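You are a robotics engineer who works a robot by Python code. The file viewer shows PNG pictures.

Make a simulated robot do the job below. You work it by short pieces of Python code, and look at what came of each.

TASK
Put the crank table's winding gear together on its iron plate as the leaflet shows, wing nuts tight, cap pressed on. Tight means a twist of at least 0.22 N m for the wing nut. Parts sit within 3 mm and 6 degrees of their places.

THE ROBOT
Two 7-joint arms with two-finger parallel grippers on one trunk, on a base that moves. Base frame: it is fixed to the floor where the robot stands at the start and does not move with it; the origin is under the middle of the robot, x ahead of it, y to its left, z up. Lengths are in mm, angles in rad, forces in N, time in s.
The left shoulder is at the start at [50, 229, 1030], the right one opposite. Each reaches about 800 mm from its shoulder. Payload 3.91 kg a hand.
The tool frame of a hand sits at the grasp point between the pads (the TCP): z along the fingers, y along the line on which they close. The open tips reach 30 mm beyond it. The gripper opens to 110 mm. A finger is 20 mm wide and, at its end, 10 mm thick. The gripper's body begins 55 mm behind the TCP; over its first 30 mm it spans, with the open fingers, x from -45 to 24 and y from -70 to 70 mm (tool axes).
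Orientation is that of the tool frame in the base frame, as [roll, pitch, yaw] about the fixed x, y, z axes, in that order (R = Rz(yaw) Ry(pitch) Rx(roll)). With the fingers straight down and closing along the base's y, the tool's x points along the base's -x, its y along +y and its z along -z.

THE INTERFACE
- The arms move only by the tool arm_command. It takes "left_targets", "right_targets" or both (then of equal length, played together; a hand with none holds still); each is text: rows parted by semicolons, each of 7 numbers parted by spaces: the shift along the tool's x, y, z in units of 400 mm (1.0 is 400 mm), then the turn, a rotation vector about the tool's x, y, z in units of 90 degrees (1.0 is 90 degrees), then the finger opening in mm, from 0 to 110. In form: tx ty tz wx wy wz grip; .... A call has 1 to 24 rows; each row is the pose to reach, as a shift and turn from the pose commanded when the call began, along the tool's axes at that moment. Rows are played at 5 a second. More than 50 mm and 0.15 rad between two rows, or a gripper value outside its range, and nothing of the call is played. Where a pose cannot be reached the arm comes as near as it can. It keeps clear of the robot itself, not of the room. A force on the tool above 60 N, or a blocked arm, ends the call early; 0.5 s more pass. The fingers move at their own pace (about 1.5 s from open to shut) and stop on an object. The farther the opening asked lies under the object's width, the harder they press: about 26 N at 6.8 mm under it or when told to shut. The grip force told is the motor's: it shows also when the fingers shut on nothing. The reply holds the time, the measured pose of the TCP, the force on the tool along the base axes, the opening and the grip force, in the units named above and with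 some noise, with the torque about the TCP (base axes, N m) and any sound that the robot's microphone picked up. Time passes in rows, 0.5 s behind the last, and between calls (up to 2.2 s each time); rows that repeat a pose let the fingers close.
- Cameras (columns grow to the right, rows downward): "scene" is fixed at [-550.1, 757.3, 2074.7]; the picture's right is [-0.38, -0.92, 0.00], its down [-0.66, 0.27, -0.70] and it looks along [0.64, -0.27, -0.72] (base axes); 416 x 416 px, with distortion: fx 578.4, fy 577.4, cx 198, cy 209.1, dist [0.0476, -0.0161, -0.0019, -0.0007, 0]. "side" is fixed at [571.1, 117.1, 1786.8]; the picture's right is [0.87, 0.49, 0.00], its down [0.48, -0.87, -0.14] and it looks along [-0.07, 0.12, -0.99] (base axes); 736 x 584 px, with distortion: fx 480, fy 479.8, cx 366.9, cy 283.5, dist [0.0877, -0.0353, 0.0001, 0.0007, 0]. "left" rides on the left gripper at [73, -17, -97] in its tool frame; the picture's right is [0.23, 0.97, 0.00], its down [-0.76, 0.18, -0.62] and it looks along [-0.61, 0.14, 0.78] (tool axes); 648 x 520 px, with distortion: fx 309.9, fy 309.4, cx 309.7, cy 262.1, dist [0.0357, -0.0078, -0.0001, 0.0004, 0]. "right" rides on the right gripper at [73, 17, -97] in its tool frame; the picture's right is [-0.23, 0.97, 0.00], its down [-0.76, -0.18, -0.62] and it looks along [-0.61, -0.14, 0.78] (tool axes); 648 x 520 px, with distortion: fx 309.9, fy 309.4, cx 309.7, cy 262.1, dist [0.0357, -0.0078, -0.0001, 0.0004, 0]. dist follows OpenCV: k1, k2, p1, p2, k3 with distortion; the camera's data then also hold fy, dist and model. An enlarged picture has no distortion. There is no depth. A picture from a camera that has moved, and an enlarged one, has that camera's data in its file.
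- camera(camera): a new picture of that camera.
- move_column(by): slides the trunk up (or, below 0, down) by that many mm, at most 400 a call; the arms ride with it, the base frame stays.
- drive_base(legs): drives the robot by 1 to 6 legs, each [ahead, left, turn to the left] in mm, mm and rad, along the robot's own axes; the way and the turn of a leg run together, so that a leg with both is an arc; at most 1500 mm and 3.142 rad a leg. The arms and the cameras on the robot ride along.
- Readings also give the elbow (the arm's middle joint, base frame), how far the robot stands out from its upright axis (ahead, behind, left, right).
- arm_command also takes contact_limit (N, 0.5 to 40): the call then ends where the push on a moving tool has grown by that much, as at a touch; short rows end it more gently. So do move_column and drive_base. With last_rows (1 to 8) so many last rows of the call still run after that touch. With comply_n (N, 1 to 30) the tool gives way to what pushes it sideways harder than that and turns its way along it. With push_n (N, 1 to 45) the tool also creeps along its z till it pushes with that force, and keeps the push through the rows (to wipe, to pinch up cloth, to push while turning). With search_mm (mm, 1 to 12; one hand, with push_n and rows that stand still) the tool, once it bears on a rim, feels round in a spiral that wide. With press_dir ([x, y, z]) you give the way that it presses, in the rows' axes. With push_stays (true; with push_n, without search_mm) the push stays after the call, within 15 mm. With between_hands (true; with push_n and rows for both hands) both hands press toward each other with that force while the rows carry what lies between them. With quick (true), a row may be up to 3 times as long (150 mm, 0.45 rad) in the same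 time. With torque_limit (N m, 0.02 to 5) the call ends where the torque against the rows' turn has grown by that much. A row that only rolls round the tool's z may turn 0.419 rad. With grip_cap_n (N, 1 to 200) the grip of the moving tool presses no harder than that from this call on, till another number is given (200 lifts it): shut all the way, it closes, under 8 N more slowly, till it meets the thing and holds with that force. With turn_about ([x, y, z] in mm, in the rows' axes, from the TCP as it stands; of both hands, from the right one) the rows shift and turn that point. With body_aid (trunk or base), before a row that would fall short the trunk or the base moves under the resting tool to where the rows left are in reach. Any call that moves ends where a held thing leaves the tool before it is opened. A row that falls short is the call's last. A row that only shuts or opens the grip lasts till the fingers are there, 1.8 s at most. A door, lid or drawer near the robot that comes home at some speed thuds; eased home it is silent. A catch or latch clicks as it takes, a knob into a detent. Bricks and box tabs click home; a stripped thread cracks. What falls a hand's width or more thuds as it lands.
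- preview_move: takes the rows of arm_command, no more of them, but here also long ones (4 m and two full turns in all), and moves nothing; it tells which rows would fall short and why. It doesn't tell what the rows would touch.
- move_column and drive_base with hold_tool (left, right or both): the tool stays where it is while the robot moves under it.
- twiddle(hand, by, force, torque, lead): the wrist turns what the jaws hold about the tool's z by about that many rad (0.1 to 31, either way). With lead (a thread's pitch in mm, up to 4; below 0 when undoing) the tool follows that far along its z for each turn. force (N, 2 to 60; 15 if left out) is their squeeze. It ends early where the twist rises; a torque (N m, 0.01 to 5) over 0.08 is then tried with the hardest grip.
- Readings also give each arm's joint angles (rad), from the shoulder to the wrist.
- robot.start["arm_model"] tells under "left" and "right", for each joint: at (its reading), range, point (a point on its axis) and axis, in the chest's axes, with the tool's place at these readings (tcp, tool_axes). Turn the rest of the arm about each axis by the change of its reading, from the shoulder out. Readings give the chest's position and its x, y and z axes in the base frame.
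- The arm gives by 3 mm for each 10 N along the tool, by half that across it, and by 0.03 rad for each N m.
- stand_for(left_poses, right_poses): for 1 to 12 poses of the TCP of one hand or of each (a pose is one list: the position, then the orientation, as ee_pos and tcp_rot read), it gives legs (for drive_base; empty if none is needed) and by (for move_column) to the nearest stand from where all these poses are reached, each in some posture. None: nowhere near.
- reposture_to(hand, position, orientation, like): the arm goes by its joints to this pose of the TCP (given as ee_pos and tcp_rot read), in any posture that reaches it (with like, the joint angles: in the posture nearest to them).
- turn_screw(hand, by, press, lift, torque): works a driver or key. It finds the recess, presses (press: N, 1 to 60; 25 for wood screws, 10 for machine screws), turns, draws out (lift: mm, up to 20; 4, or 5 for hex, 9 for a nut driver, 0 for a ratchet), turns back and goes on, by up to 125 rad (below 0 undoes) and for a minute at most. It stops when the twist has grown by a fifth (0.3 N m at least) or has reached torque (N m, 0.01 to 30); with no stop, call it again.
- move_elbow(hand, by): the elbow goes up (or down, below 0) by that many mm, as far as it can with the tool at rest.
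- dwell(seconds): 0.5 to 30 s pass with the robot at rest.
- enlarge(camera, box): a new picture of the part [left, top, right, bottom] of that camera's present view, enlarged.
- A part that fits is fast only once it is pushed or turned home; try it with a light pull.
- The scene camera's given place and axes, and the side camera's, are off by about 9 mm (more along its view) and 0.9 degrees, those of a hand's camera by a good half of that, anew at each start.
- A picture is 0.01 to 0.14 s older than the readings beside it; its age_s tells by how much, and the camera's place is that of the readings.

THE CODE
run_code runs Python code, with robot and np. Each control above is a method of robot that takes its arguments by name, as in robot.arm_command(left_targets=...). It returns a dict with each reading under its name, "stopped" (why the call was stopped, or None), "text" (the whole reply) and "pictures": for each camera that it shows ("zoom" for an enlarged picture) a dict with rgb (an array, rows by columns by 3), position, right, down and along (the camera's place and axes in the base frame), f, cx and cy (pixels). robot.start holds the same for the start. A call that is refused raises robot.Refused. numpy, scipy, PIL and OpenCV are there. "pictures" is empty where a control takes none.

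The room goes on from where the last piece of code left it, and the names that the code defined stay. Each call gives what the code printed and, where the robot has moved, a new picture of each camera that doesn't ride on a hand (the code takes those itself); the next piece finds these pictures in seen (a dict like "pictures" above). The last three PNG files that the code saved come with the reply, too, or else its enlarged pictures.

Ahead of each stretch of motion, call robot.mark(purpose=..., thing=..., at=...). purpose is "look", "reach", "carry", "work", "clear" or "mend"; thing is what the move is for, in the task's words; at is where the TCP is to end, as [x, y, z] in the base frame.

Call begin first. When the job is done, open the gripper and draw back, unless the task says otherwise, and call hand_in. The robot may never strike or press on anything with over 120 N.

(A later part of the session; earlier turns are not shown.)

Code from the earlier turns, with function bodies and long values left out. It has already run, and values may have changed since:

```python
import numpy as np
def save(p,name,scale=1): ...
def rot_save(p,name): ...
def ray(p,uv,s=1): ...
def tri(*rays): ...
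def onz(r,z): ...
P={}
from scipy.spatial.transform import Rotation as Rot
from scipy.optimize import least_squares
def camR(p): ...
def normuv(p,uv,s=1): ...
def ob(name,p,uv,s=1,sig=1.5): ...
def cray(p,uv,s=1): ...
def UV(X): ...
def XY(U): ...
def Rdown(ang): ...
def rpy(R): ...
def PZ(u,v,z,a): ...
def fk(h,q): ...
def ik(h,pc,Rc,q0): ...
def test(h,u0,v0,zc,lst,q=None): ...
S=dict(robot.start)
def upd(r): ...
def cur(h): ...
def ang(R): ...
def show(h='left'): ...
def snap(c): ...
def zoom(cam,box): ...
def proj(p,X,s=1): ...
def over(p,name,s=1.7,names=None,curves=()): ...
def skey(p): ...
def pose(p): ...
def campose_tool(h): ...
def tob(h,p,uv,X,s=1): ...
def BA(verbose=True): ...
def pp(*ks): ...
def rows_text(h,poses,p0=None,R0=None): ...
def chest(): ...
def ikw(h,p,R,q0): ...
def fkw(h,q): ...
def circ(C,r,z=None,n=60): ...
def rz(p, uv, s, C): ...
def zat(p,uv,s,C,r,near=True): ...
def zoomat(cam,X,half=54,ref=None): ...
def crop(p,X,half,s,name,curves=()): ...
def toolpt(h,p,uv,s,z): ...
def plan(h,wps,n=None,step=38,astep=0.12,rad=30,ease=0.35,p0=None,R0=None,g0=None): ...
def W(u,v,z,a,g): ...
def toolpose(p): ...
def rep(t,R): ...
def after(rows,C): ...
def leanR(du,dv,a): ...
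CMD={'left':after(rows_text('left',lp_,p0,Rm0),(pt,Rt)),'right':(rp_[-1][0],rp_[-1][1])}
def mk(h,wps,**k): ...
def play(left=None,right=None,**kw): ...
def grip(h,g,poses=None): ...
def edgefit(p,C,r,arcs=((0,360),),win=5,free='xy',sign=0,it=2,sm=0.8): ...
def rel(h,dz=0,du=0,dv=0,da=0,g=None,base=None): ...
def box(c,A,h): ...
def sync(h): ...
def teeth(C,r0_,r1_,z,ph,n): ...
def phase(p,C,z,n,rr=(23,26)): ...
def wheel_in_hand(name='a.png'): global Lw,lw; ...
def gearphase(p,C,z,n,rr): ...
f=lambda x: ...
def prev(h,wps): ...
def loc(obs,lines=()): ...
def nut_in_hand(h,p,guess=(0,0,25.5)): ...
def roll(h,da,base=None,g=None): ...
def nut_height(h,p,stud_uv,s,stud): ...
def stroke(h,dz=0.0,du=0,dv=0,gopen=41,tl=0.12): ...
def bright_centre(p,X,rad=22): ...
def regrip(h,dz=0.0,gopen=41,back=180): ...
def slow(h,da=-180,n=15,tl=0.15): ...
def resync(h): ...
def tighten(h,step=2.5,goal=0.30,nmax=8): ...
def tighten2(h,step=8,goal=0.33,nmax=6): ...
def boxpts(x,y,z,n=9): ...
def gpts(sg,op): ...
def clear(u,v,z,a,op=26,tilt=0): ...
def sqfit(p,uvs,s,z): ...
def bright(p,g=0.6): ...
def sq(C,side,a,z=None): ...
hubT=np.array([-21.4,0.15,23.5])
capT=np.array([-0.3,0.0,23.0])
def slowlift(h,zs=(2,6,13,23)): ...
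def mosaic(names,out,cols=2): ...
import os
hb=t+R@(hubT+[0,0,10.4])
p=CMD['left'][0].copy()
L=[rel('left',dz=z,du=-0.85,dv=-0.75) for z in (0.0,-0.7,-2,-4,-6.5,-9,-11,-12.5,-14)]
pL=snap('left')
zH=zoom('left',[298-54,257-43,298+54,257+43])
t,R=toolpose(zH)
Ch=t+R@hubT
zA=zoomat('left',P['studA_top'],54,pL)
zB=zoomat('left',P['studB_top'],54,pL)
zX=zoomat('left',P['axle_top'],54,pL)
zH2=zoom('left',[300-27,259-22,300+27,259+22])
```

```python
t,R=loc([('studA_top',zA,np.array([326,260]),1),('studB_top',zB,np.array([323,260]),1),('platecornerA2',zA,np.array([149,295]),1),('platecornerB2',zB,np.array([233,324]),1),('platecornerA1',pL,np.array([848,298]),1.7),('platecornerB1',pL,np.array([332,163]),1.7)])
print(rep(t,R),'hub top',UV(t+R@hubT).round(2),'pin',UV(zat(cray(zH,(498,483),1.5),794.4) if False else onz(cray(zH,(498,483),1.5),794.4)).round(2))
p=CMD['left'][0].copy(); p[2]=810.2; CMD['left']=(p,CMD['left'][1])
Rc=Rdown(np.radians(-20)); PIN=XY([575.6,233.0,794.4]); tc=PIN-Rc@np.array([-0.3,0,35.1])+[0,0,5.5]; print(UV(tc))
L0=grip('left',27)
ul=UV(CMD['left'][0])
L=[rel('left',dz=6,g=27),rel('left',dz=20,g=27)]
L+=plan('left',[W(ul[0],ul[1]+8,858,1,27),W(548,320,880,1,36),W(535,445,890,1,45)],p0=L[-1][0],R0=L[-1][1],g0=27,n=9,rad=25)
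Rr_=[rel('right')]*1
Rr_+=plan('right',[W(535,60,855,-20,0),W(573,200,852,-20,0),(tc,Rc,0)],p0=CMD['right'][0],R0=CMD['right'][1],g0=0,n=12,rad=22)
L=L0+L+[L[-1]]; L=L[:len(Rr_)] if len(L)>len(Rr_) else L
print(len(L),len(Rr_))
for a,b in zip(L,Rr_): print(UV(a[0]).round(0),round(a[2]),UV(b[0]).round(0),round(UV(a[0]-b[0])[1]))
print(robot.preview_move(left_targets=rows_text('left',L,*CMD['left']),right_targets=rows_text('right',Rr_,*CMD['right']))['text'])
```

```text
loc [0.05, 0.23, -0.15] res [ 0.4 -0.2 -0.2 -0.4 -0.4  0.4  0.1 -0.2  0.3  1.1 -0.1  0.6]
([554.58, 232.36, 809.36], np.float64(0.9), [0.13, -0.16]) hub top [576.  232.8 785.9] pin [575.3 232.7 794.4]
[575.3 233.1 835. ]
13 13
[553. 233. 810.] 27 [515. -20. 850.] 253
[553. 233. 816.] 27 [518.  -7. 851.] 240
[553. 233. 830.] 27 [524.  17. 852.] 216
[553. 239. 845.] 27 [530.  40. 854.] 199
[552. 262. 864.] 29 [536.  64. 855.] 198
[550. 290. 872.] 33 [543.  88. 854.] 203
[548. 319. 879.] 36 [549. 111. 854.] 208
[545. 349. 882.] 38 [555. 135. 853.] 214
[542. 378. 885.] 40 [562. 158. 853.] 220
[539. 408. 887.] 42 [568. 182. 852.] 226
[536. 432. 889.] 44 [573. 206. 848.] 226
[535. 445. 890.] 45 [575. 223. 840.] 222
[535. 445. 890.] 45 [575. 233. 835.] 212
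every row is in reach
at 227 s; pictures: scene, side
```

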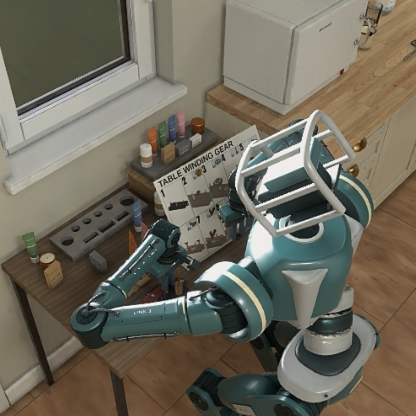

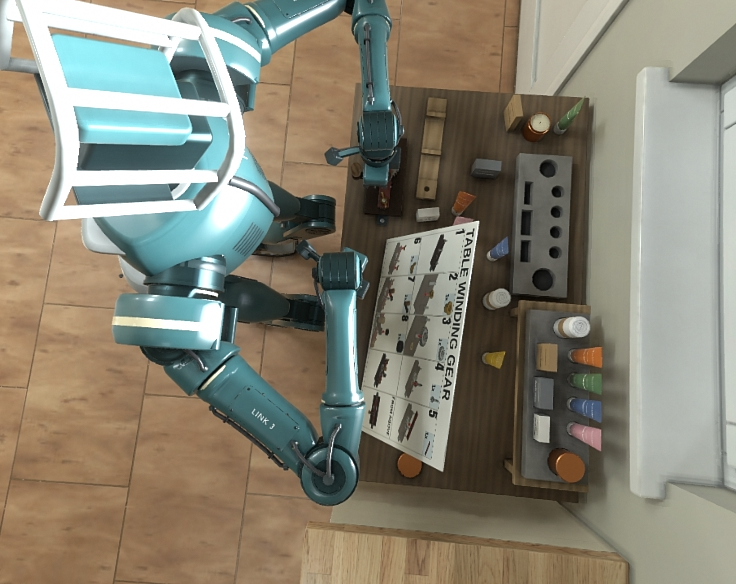

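```python
robot.mark(purpose='clear',thing='crank',at=L[-1][0].round(1).tolist())
r=play(left=L[:1])
zH3=zoom('left',[298-54,257-43,298+54,257+43]); t,R=toolpose(zH3); Ch=t+R@hubT
over(bright(zH3,.55),'b.png',1.3,names=[],curves=[circ(Ch,11.0,Ch[2])])
if S['left_opening']>22:
    robot.mark(purpose='carry',thing='cap to the pin above the crank (left hand draws clear)',at=tc.round(1).tolist())
    r=play(left=L[1:],right=Rr_[1:])
    pR=snap('right')
    print(over(bright(pR,.8),'a.png',1.7,names=['studA_top','studB_top','axle_top','pin','screwA','screwB','platecornerA1','platecornerA2','platecornerB1','platecornerB2']))
```

```text
left t 228.0 uvz [554.47, 233.55, 810.6] a 0.94 lean(deg u,v) [0.12, -0.09] open 27.3 grip 0.1 F [0.3, -0.3, 0.3] M [0.014, -0.017, -0.01] q [1.248, 0.787, -1.361, 2.262, 1.379, -1.695, 1.45] stop None
["left joints allow a turn about the tool's z of: [4.363, -1.571]"]
left t 230.8 uvz [536.27, 444.99, 889.5] a 0.71 lean(deg u,v) [0.18, -0.26] open 45.1 grip 0.1 F [0.2, 0.5, -0.4] M [-0.008, -0.018, 0.0] q [1.276, 1.538, -1.105, 2.265, 1.676, -1.705, 0.742] stop None
right t 230.8 uvz [575.16, 234.37, 834.1] a -19.86 lean(deg u,v) [0.07, 0.01] open 18.8 grip 25.9 F [0.3, 0.5, 0.1] M [0.006, -0.036, 0.01] q [1.508, -0.166, -1.548, 1.478, -1.637, 1.599, -1.147] stop None
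["left joints allow a turn about the tool's z of: [3.665, -2.269]", "right joints allow a turn about the tool's z of: [4.189, -1.745]"]
{'studA_top': (870, 69), 'studB_top': (414, 361), 'axle_top': (640, 202), 'pin': (534, 326), 'screwB': (378, 335), 'platecornerA2': (888, 145), 'platecornerB1': (321, 242), 'platecornerB2': (458, 396)}
at 231 s; pictures: scene, side, b.png, a.png
```

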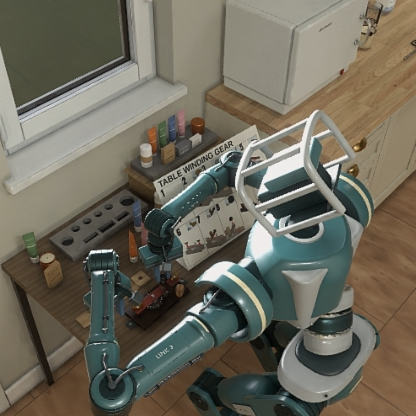

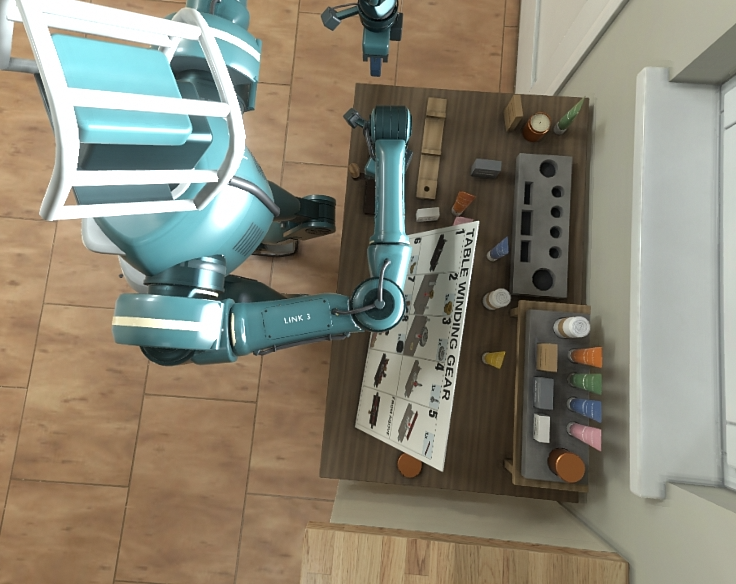

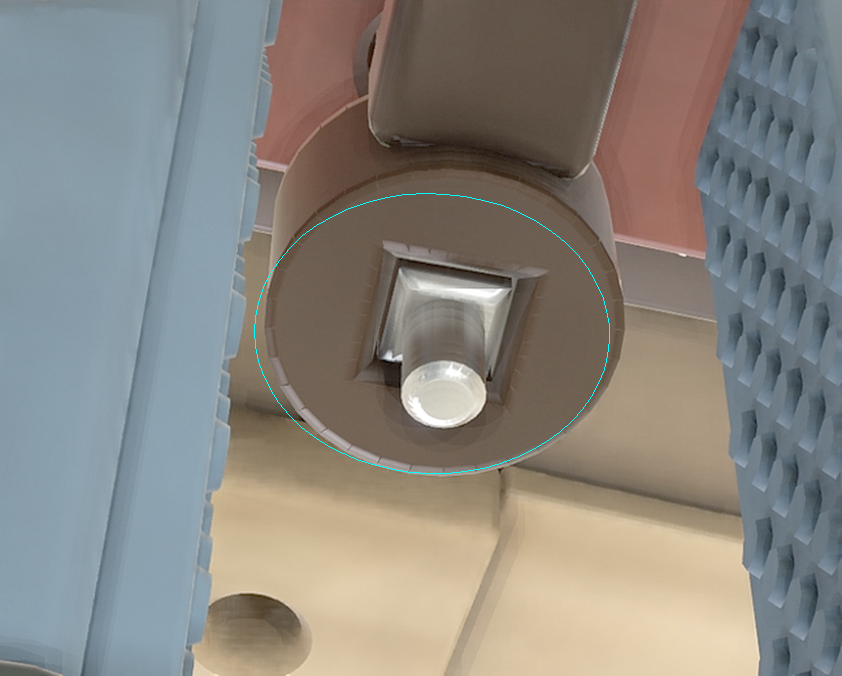

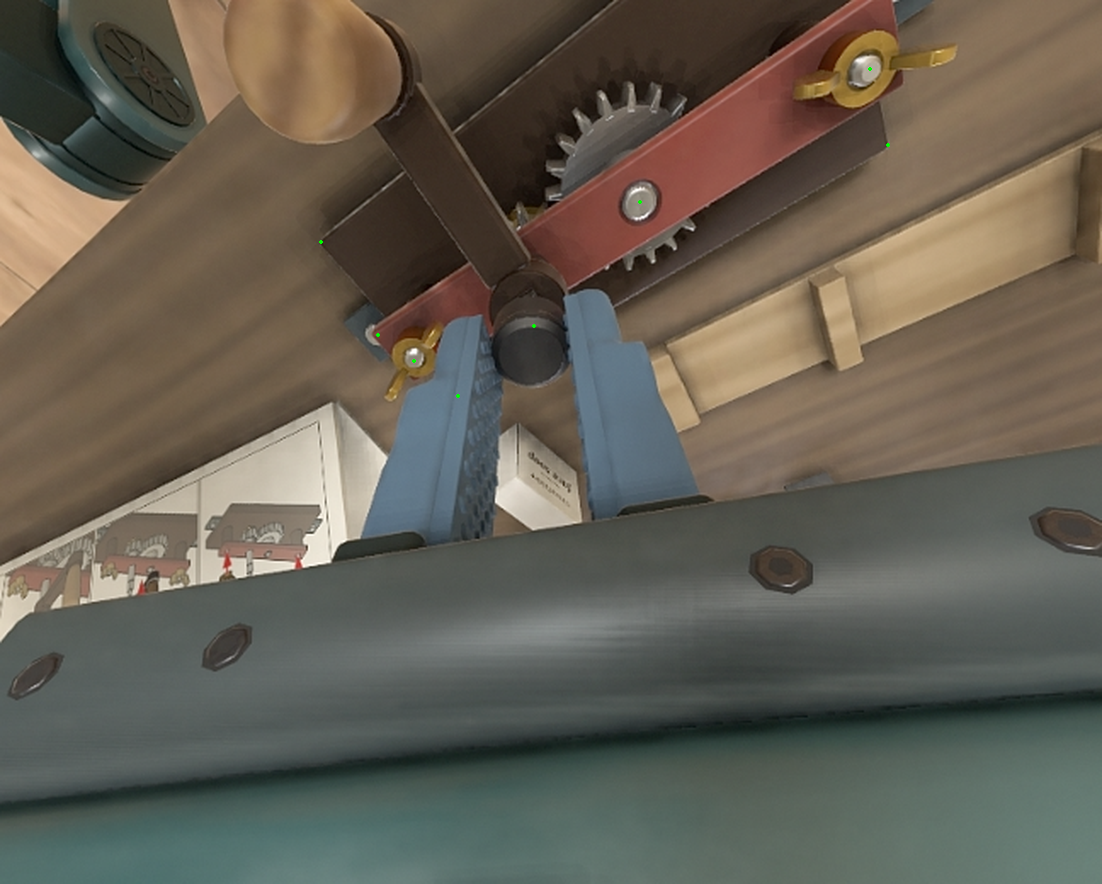

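```python
pL=snap('left')
print(over(bright(pL,.8),'b.png',1.7,names=['studA_top','studB_top','axle_top','pin','screwA','screwB','platecornerA1','platecornerA2','platecornerB1','platecornerB2']))
zA=zoomat('right',P['studA_top'],54,pR); zB=zoomat('right',P['studB_top'],54,pR); zX=zoomat('right',P['axle_top'],54,pR); zC=zoomat('right',P['pin'],54,pR)
print(over(bright(zA,.7),'t1.png',1,names=['studA_top','screwA','platecornerA2']))
print(over(bright(zB,.7),'t2.png',1,names=['studB_top','screwB','platecornerB2']))
print(over(bright(zX,.7),'t3.png',1,names=['axle_top']))
over(bright(zC,.5),'t4.png',1,names=['pin'],curves=[circ(P['pin'],11,786)])
mosaic(['t1.png','t2.png','t3.png','t4.png'],'a.png')
for n in ['t1.png','t2.png','t3.png','t4.png']: os.remove(n)
```

```text
{'studA_top': (227, 271), 'axle_top': (85, 225), 'screwA': (342, 248), 'platecornerA1': (309, 152), 'platecornerA2': (311, 322)}
{'studA_top': (328, 243), 'platecornerA2': (395, 511)}
{'studB_top': (324, 262), 'screwB': (198, 174), 'platecornerB2': (478, 388)}
{'axle_top': (326, 262)}
648 520
at 231 s; pictures: b.png, a.png
```

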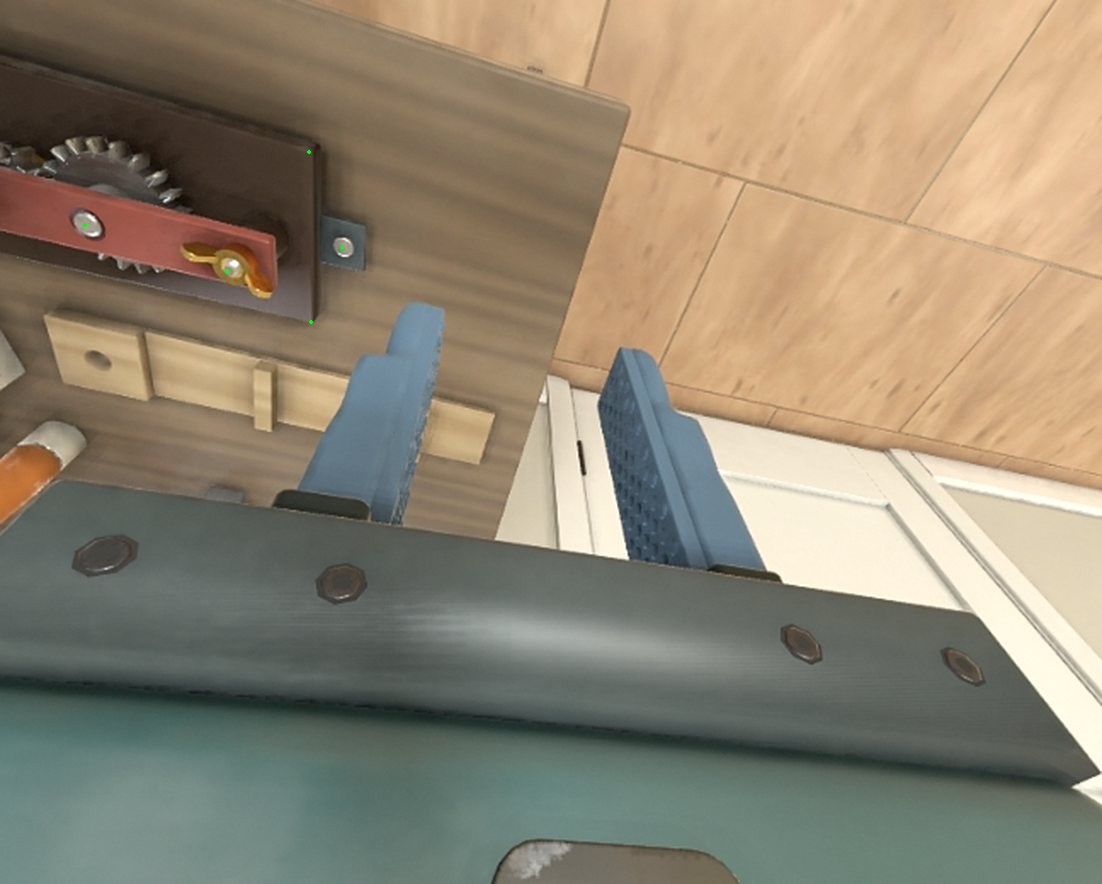

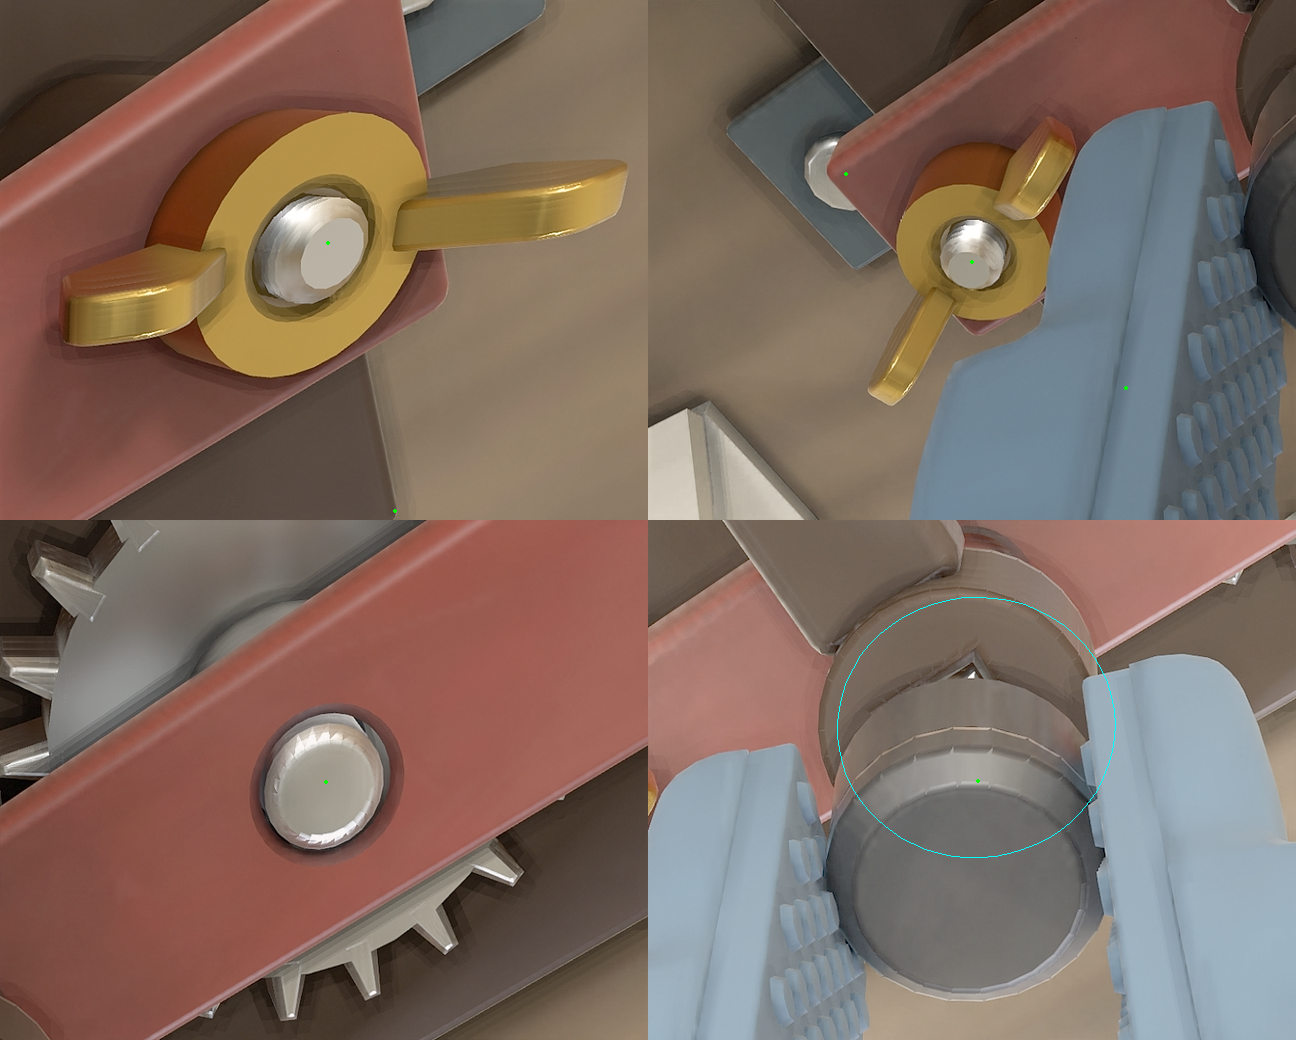

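```python
tl,Rl=toolpose(zH)  # localised, before the release
pt=toolpt('left',zH3,(444,400),1.3,tl[2]-794.4); pinL=tl+Rl@pt; print('pin from the left camera',UV(pinL).round(2),pt.round(2))
t,R=loc([('studA_top',zA,np.array([332,256]),1),('studB_top',zB,np.array([322,270]),1),('axle_top',zX,np.array([325,272]),1),('platecornerA2',zA,np.array([396,516]),1),('platecornerB1',pR,np.array([321,243]),1.7)])
print(rep(t,R)); 
Ct=t+R@capT; Ct,rt,e=edgefit(zC,Ct,8.05,win=5,free='xy',it=3); print('cap top in tool',(R.T@(Ct-t)).round(2),e)
cb=t+R@np.array([*(R.T@(Ct-t))[:2],35.1]); print('cap bottom',UV(cb).round(2))
# tilted circle for the hub's top from both cameras
def tcirc(x,r=11.0,n=120):
    C=XY(x[:3]); Rt=Rot.from_rotvec(XY([np.radians(x[3]),np.radians(x[4]),0])).as_matrix(); th=np.linspace(0,2*np.pi,n)
    return C+(r*np.c_[np.cos(th),np.sin(th),0*th])@Rt.T
ptsL=[(266,330),(277,262),(330,198),(400,170),(450,166),(520,182),(590,240),(620,330),(600,400),(540,456),(445,474),(350,455),(285,395)]
ptsR=[(171,190),(178,150),(200,112),(240,80),(305,66),(360,74),(410,104),(440,150),(172,235)]
def f(x):
    C=XY(x[:3]); nrm=Rot.from_rotvec(XY([np.radians(x[3]),np.radians(x[4]),0])).as_matrix()[:,2]; r=[]
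    for q in ptsL:
        d=Rl@toolpt('left',zH3,q,1.3,20.)+tl; o=pose(zH)[1]; d=d-o; X=o+d*((C-o)@nrm)/(d@nrm); r.append(np.linalg.norm(X-C)-11.0)
    for q in ptsR:
        o,d=cray(zC,q,1); X=o+d*((C-o)@nrm)/(d@nrm); r.append(np.linalg.norm(X-C)-11.0)
    return np.array(r)
sol=least_squares(f,[575,233,786,0,0]); print(sol.x.round(2),sol.fun.round(2))
over(bright(zC,.5),'a.png',1.8,names=[],curves=[tcirc(sol.x),circ(Ct,8.05,Ct[2]),circ(cb,10,cb[2])])
zK=zoomat('right',XY([512.6,231.8,790]),70,pR); over(bright(zK,.7),'b.png',1.5,names=[],curves=[circ(XY([512.3,231.8,0]),9,783.5),circ(XY([512.3,231.8,0]),12,820)])
```

```text
pin from the left camera [573.7 233.1 794.4] [-19.1   0.5  15. ]
loc [0.04, -0.94, 0.26] res [-0.8 -1.   0.3  0.2  0.6 -0.5  0.3  1.4 -0.2  0.7]
([574.41, 232.95, 833.76], np.float64(-20.04), [0.01, -0.06])
cap top in tool [-0.3 -0.1 23. ] 0.0718525142662827
cap bottom [574.6 232.7 798.7]
[573.1 232.9 788.1   0.6  -6.6] [-0.2 -0.   0.1 -0.  -0.1 -0.2 -0.5 -0.4 -0.   0.2 -0.2  0.1 -0.  -0.1  0.1  0.2  0.2  0.1  0.2  0.3  0.1  0. ]
at 231 s; pictures: a.png, b.png
```

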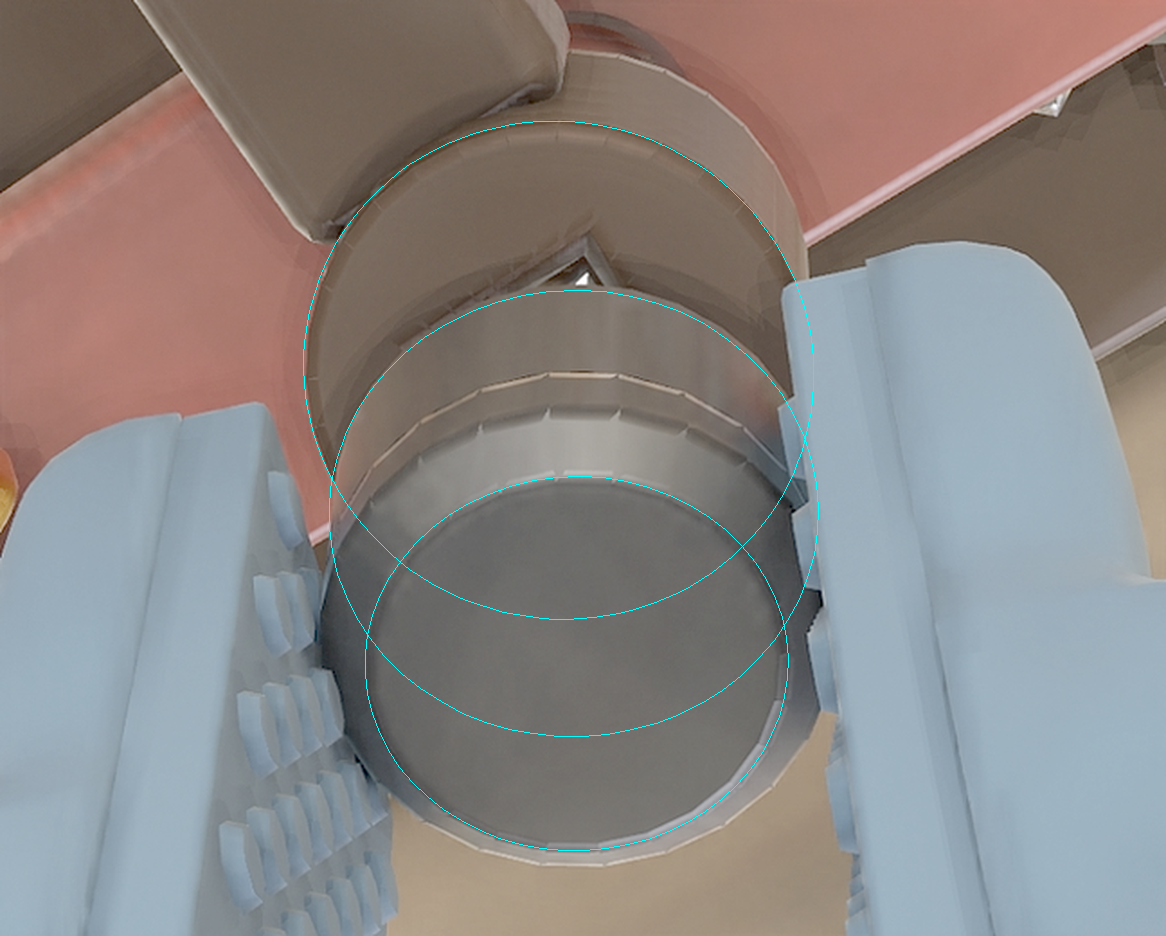

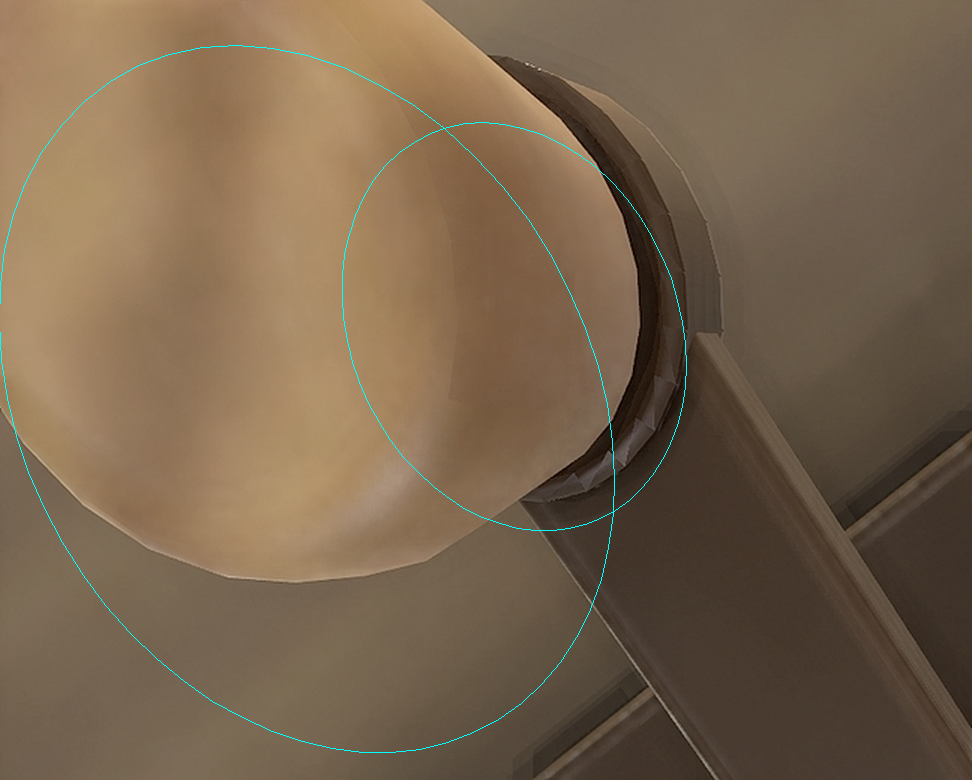

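```python
for z in (785.9,785.2): print(UV(onz(cray(zC,(582,278),1.8),z)).round(2)+[3.3,-3.3,0])
du,dv=573.85-UV(cb)[0],232.95-UV(cb)[1]; print(du,dv)
c0=CMD['right']; z0=t[2]
Rr_=[rel('right',dz=z,du=du,dv=dv) for z in (-1,-2.5,-4.2,-6,-8,-10,-12,-13.5)]
robot.mark(purpose='carry',thing='cap onto the pin',at=(t+XY([du,dv,-12.5])).round(1).tolist())
r=play(right=Rr_,contact_limit=4)
pR=snap('right')
print(over(bright(pR,.8),'a.png',1.7,names=['studA_top','studB_top','axle_top','screwA','screwB','platecornerA1','platecornerA2','platecornerB1','platecornerB2']))
zC=zoom('right',[313-54,195-43,313+54,195+43]); t,R=toolpose(zC); Ct=t+R@np.array([-0.3,-0.1,23.0]); cb=t+R@np.array([-0.3,-0.1,35.1])
over(bright(zC,.5),'b.png',1.6,names=[],curves=[circ(Ct,8.05,Ct[2]),circ(cb,10,cb[2])]); print(rep(t,R))
```

```text
[573.9 232.5 785.9]
[574.2 232.4 785.2]
-0.7968455771665504 0.27238724270094394
right t 232.9 uvz [573.78, 233.02, 823.3] a -19.98 lean(deg u,v) [0.02, -0.11] open 18.8 grip 26.0 F [0.3, -0.3, 0.3] M [-0.01, 0.026, 0.02] q [1.492, -0.164, -1.564, 1.477, -1.649, 1.583, -1.147] stop stopped in row 8 (right hand): the force on the tool changed by as much as was asked; the commanded pose now lies on the row's line, as far along as the tool got
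["right joints allow a turn about the tool's z of: [4.189, -1.745]", "stopped in row 8 (right hand): the force on the tool changed by as much as was asked; the commanded pose now lies on the row's line, as far along as the tool got"]
{'studA_top': (891, 76), 'studB_top': (409, 377), 'axle_top': (646, 214), 'screwB': (373, 348), 'platecornerA2': (903, 154), 'platecornerB1': (314, 253), 'platecornerB2': (456, 410)}
([574.34, 232.98, 824.74], np.float64(-19.99), [-0.08, -0.05])
at 233 s; pictures: scene, side, a.png, b.png
```

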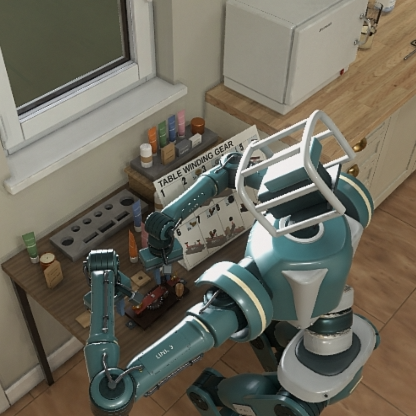

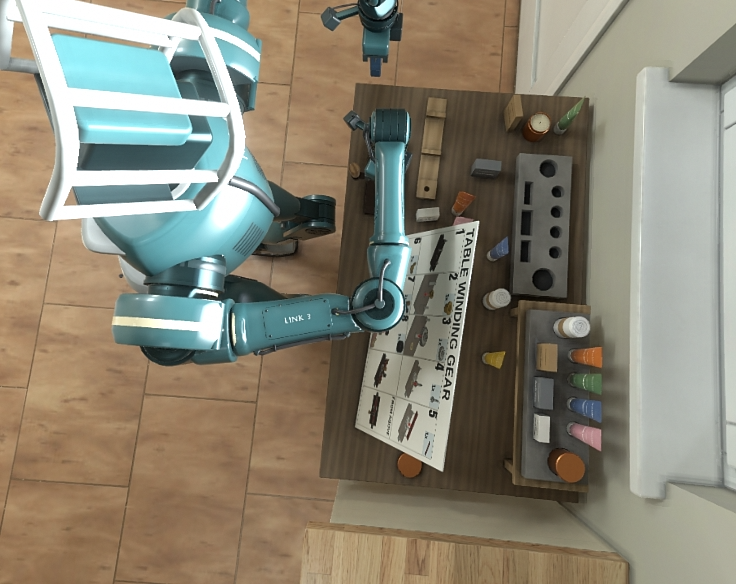

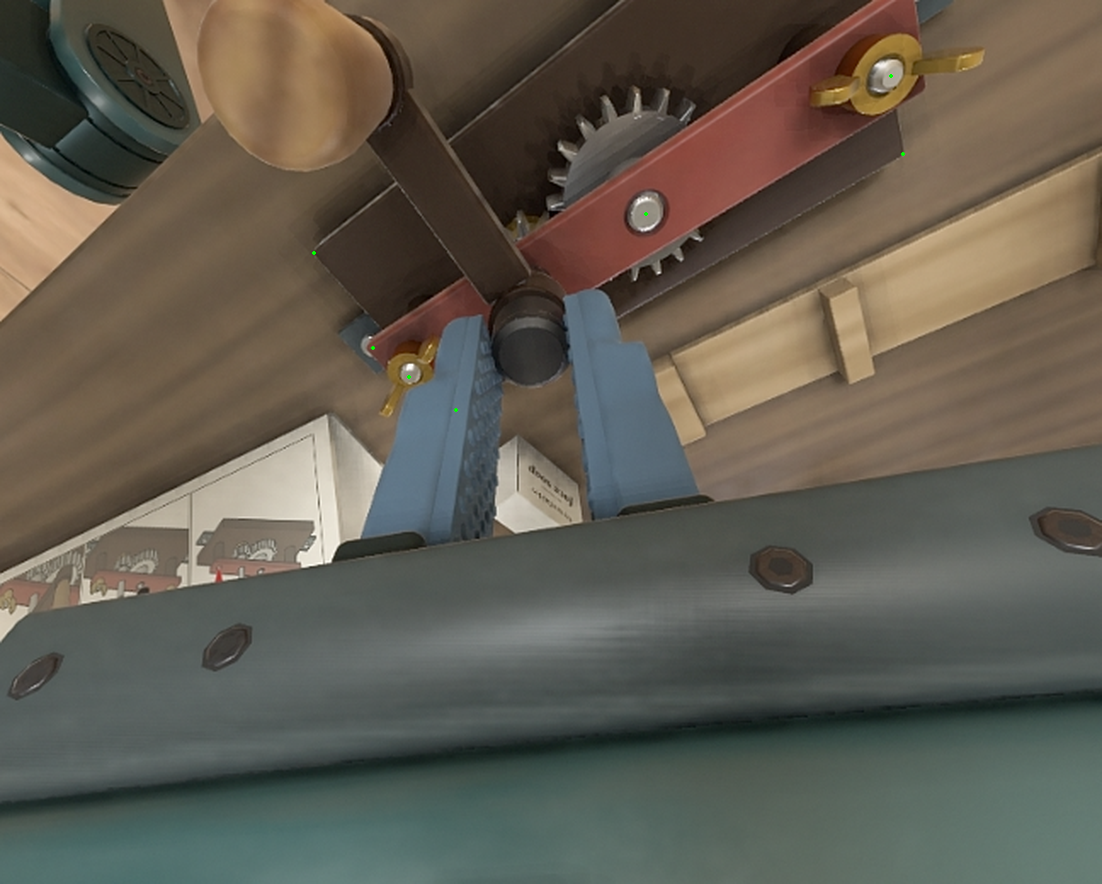

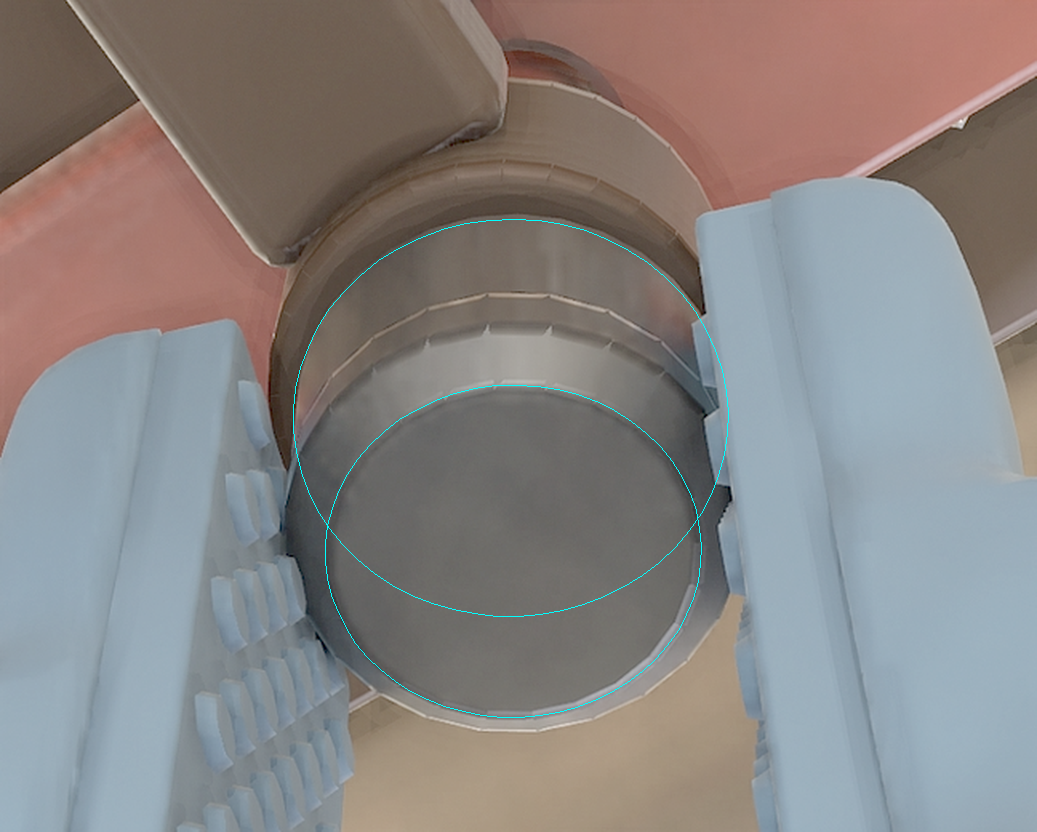

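```python
p=CMD['right'][0].copy(); p[2]=824.6; CMD['right']=(p,CMD['right'][1])
robot.mark(purpose='work',thing='press the cap home',at=(cur('right')[0]+[0,0,-2.5]).round(1).tolist())
r=play(right=[rel('right')]*7,push_n=22)
print(r['text'])
pR=snap('right')
print(over(bright(pR,.8),'a.png',1.7,names=['studA_top','studB_top','axle_top','screwA','screwB','platecornerA1','platecornerA2','platecornerB1','platecornerB2']))
zC=zoom('right',[313-54,195-43,313+54,195+43]); t,R=toolpose(zC); Ct=t+R@np.array([-0.3,-0.1,23.0]); cb=t+R@np.array([-0.3,-0.1,35.1])
over(bright(zC,.5),'b.png',1.6,names=[],curves=[circ(Ct,8.05,Ct[2]),circ(cb,10,cb[2])]); print(rep(t,R))
```

```text
right t 234.4 uvz [573.57, 233.99, 822.6] a -19.86 lean(deg u,v) [0.44, 0.37] open 18.8 grip 26.2 F [1.6, -0.9, 20.2] M [-0.093, -0.035, 0.04] q [1.489, -0.166, -1.569, 1.475, -1.66, 1.574, -1.148] stop None
["right joints allow a turn about the tool's z of: [4.189, -1.745]", 'heard: snap']
clock: 234.4
left_ee_pos: [303.3, 626.4, 889.6]
left_tcp_rot: [-3.139, 0.003, -2.703]
left_force: [-0.1, -0.2, 0.2]
left_mean force: [-0.2, -0.1, 0.11]
left_moment: [0.02, -0.02, 0.01]
left_opening: 45.1
left_grasp_force: 0.2
left_joint angles: [1.276, 1.538, -1.105, 2.267, 1.674, -1.705, 0.744]
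left_elbow: [12.9, 694.9, 1037.3]
right_ee_pos: [425.5, 450.2, 822.6]
right_tcp_rot: [3.133, 0.005, -3.062]
right_force: [1.8, -0.2, 20.2]
right_mean force: [1.49, -0.6, 17.11]
right_moment: [-0.07, -0.07, 0.04]
right_opening: 18.8
right_grasp_force: 26.2
right_joint angles: [1.489, -0.166, -1.569, 1.475, -1.66, 1.574, -1.148]
right_elbow: [552.4, 178.6, 1012.8]
right joints allow a turn about the tool's z of: [4.189, -1.745]
trunk travel left (down, up): [-257.0, 246.0]
robot x, y, heading: [167.2, 174.6, 0.427]
stands out: [408.0, 295.0, 601.0, 295.0]
chest position: [166.2, 172.8, 1037.1]
chest axes: [[0.9086, 0.4178, 0.0011], [-0.4178, 0.9086, 0.0006], [-0.0008, -0.001, 1.0]]
heard: snap
{'studA_top': (886, 78), 'studB_top': (402, 381), 'axle_top': (640, 216), 'screwB': (366, 350), 'platecornerA2': (898, 155), 'platecornerB1': (305, 254), 'platecornerB2': (450, 412)}
([574.93, 234.23, 822.74], np.float64(-19.9), [0.38, 0.25])
at 234 s; pictures: scene, side, a.png, b.png
```

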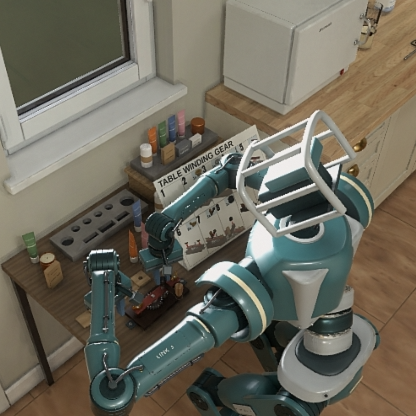

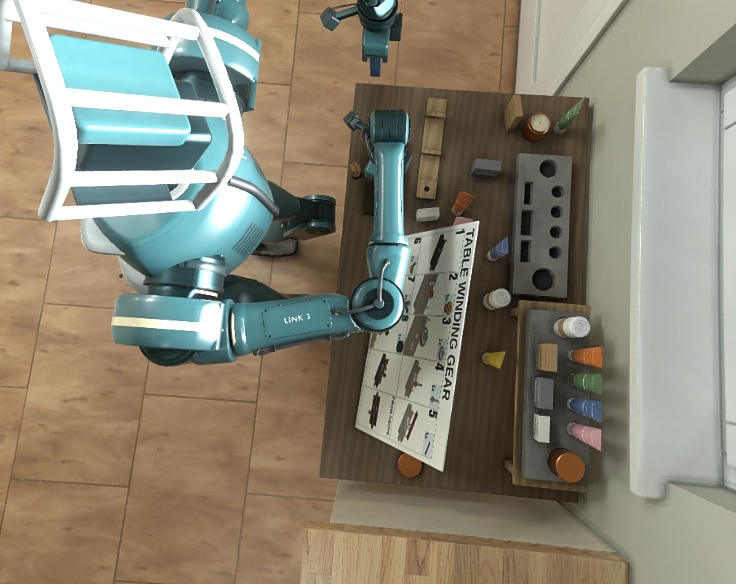

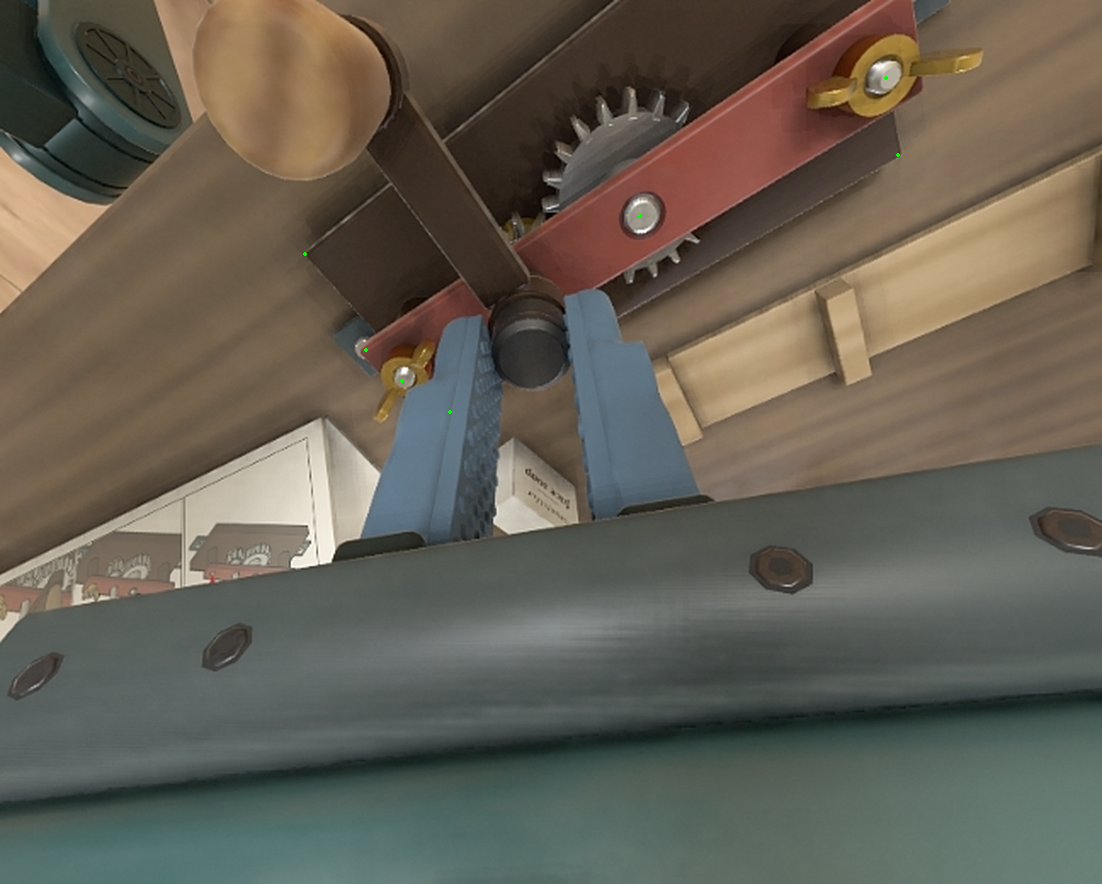

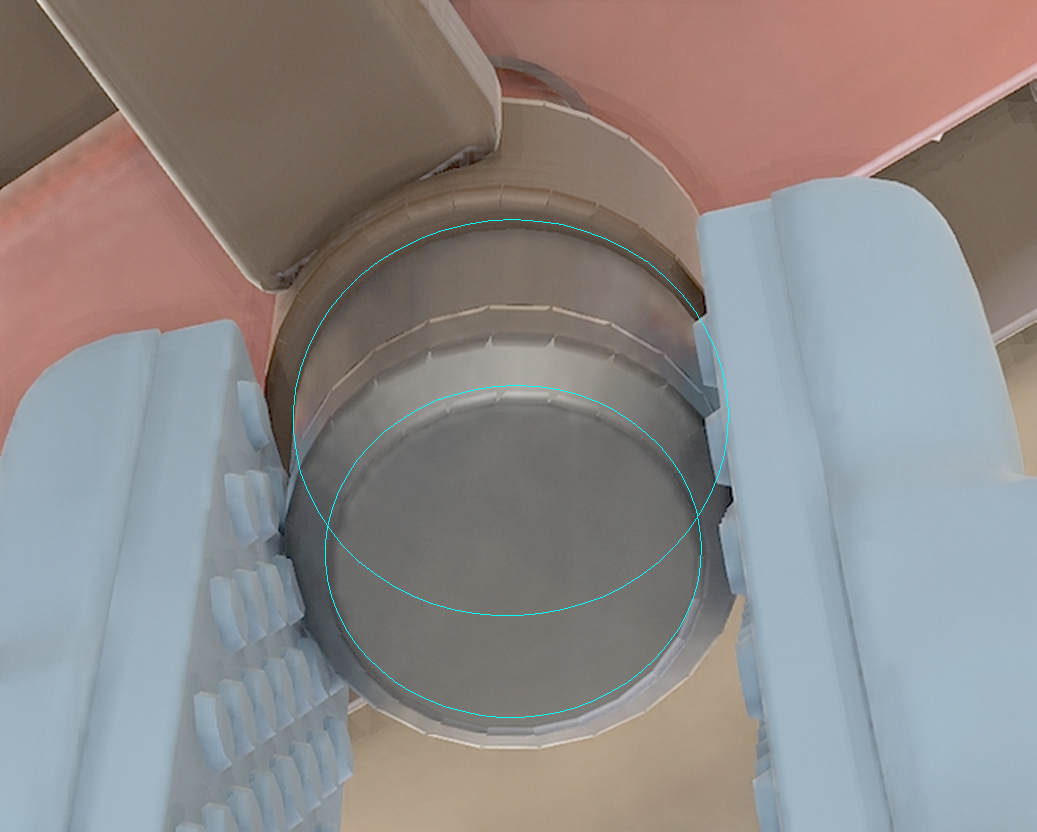

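```python
rc=robot.camera(camera='right'); print(rc['text'][:900])
zA=zoomat('right',P['studA_top'],54,pR); zB=zoomat('right',P['studB_top'],54,pR); zX=zoomat('right',P['axle_top'],54,pR)
print(over(bright(zA,.7),'t1.png',1,names=['studA_top','screwA','platecornerA2']))
print(over(bright(zB,.7),'t2.png',1,names=['studB_top','screwB','platecornerB2']))
print(over(bright(zX,.7),'t3.png',1,names=['axle_top']))
zK=zoomat('right',XY([512.6,231.8,784]),54,pR); over(bright(zK,.7),'t4.png',1,names=[],curves=[circ(XY([512.3,231.8,0]),9,783.5)])
mosaic(['t1.png','t2.png','t3.png','t4.png'],'a.png')
for n in ['t1.png','t2.png','t3.png','t4.png']: os.remove(n)
```

```text
taken
{'studA_top': (331, 262)}
{'studB_top': (323, 262), 'screwB': (198, 153), 'platecornerB2': (491, 372)}
{'axle_top': (325, 260)}
648 520
at 234 s; pictures: a.png
```

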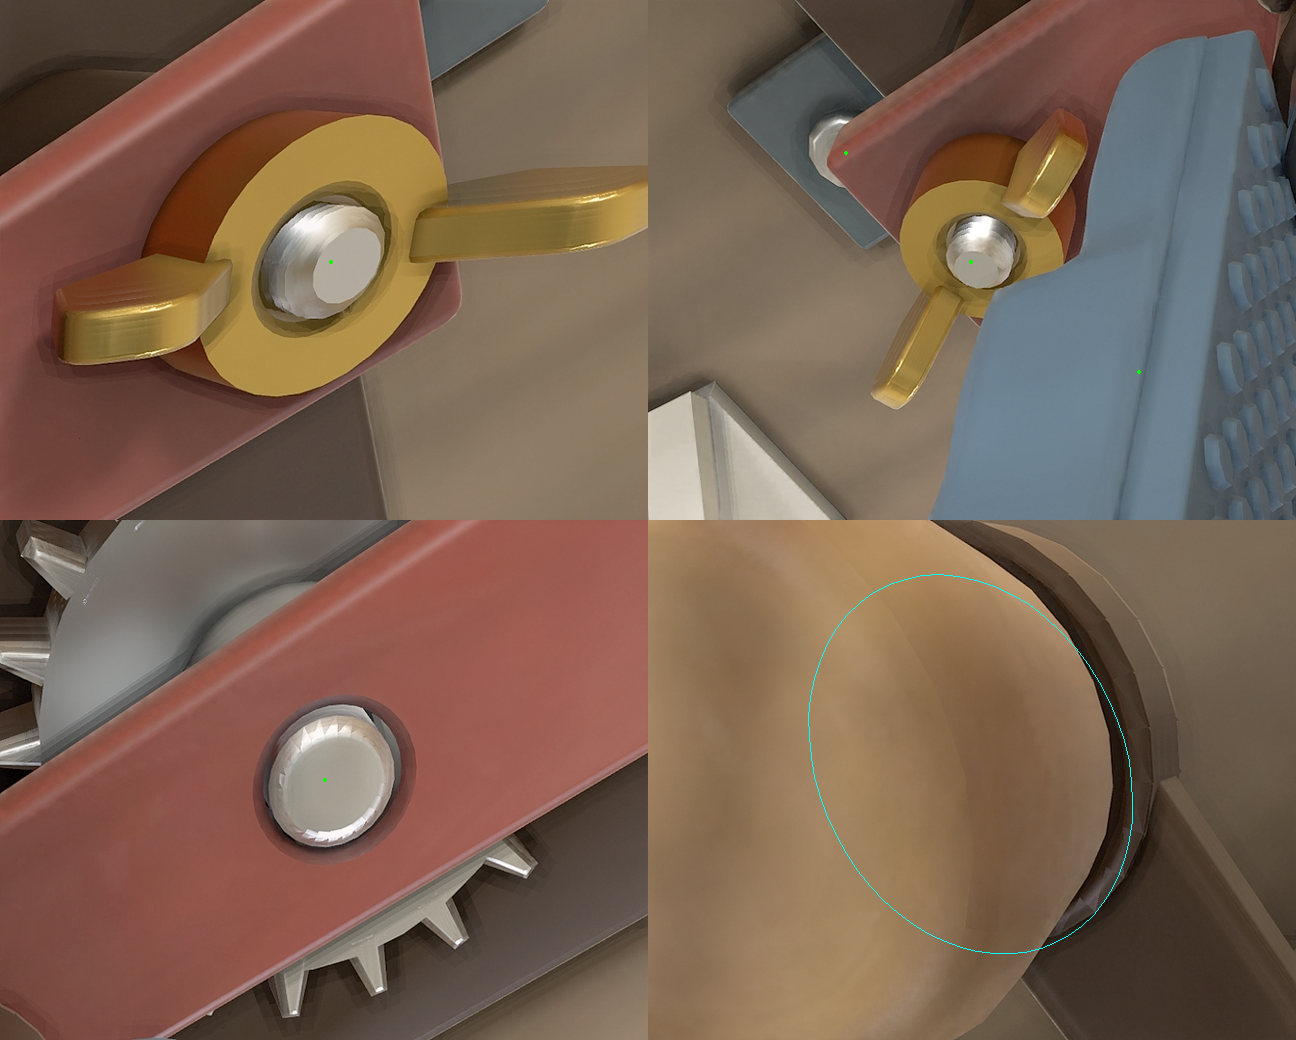

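```python
t,R=loc([('studA_top',zA,np.array([347,265]),1),('studB_top',zB,np.array([327,267]),1),('axle_top',zX,np.array([333,265]),1),('platecornerA2',pR,np.array([900,155]),1.7),('platecornerB1',pR,np.array([306,255]),1.7)])
print(rep(t,R))
for zt in (22.0,22.4,23.0):
    Ct=t+R@np.array([-0.6,0,zt]); Ct,rt,e=edgefit(zC,Ct,8.05,win=6,free='xy',it=3); print('cap top',UV(Ct).round(2),(R.T@(Ct-t)).round(2),e)
r=upd(robot.dwell(seconds=0.5)); show('right'); print(S['right_mean force'])
```

```text
loc [-0.5, -0.58, 0.63] res [-0.6 -0.1  0.2  0.1  0.3 -0.3  0.6  0.5 -0.4  0.3]
([574.61, 233.84, 821.88], np.float64(-19.9), [0.37, 0.24])
cap top [575.  233.8 799.9] [-0.3 -0.1 22. ] 0.0791627220975859
cap top [575.1 233.5 799.5] [-0.5 -0.3 22.4] 0.07869250967865993
cap top [575.5 233.6 798.9] [-0.8 -0.1 23. ] 0.06358925596568854
right t 234.9 uvz [573.57, 233.99, 822.6] a -19.8 lean(deg u,v) [0.38, 0.2] open 18.8 grip 25.9 F [0.7, -1.5, 20.8] M [-0.058, -0.007, 0.0] q [1.489, -0.166, -1.569, 1.475, -1.66, 1.574, -1.148] stop None
[1.5, -0.88, 20.23]
at 235 s; pictures: scene, side
```

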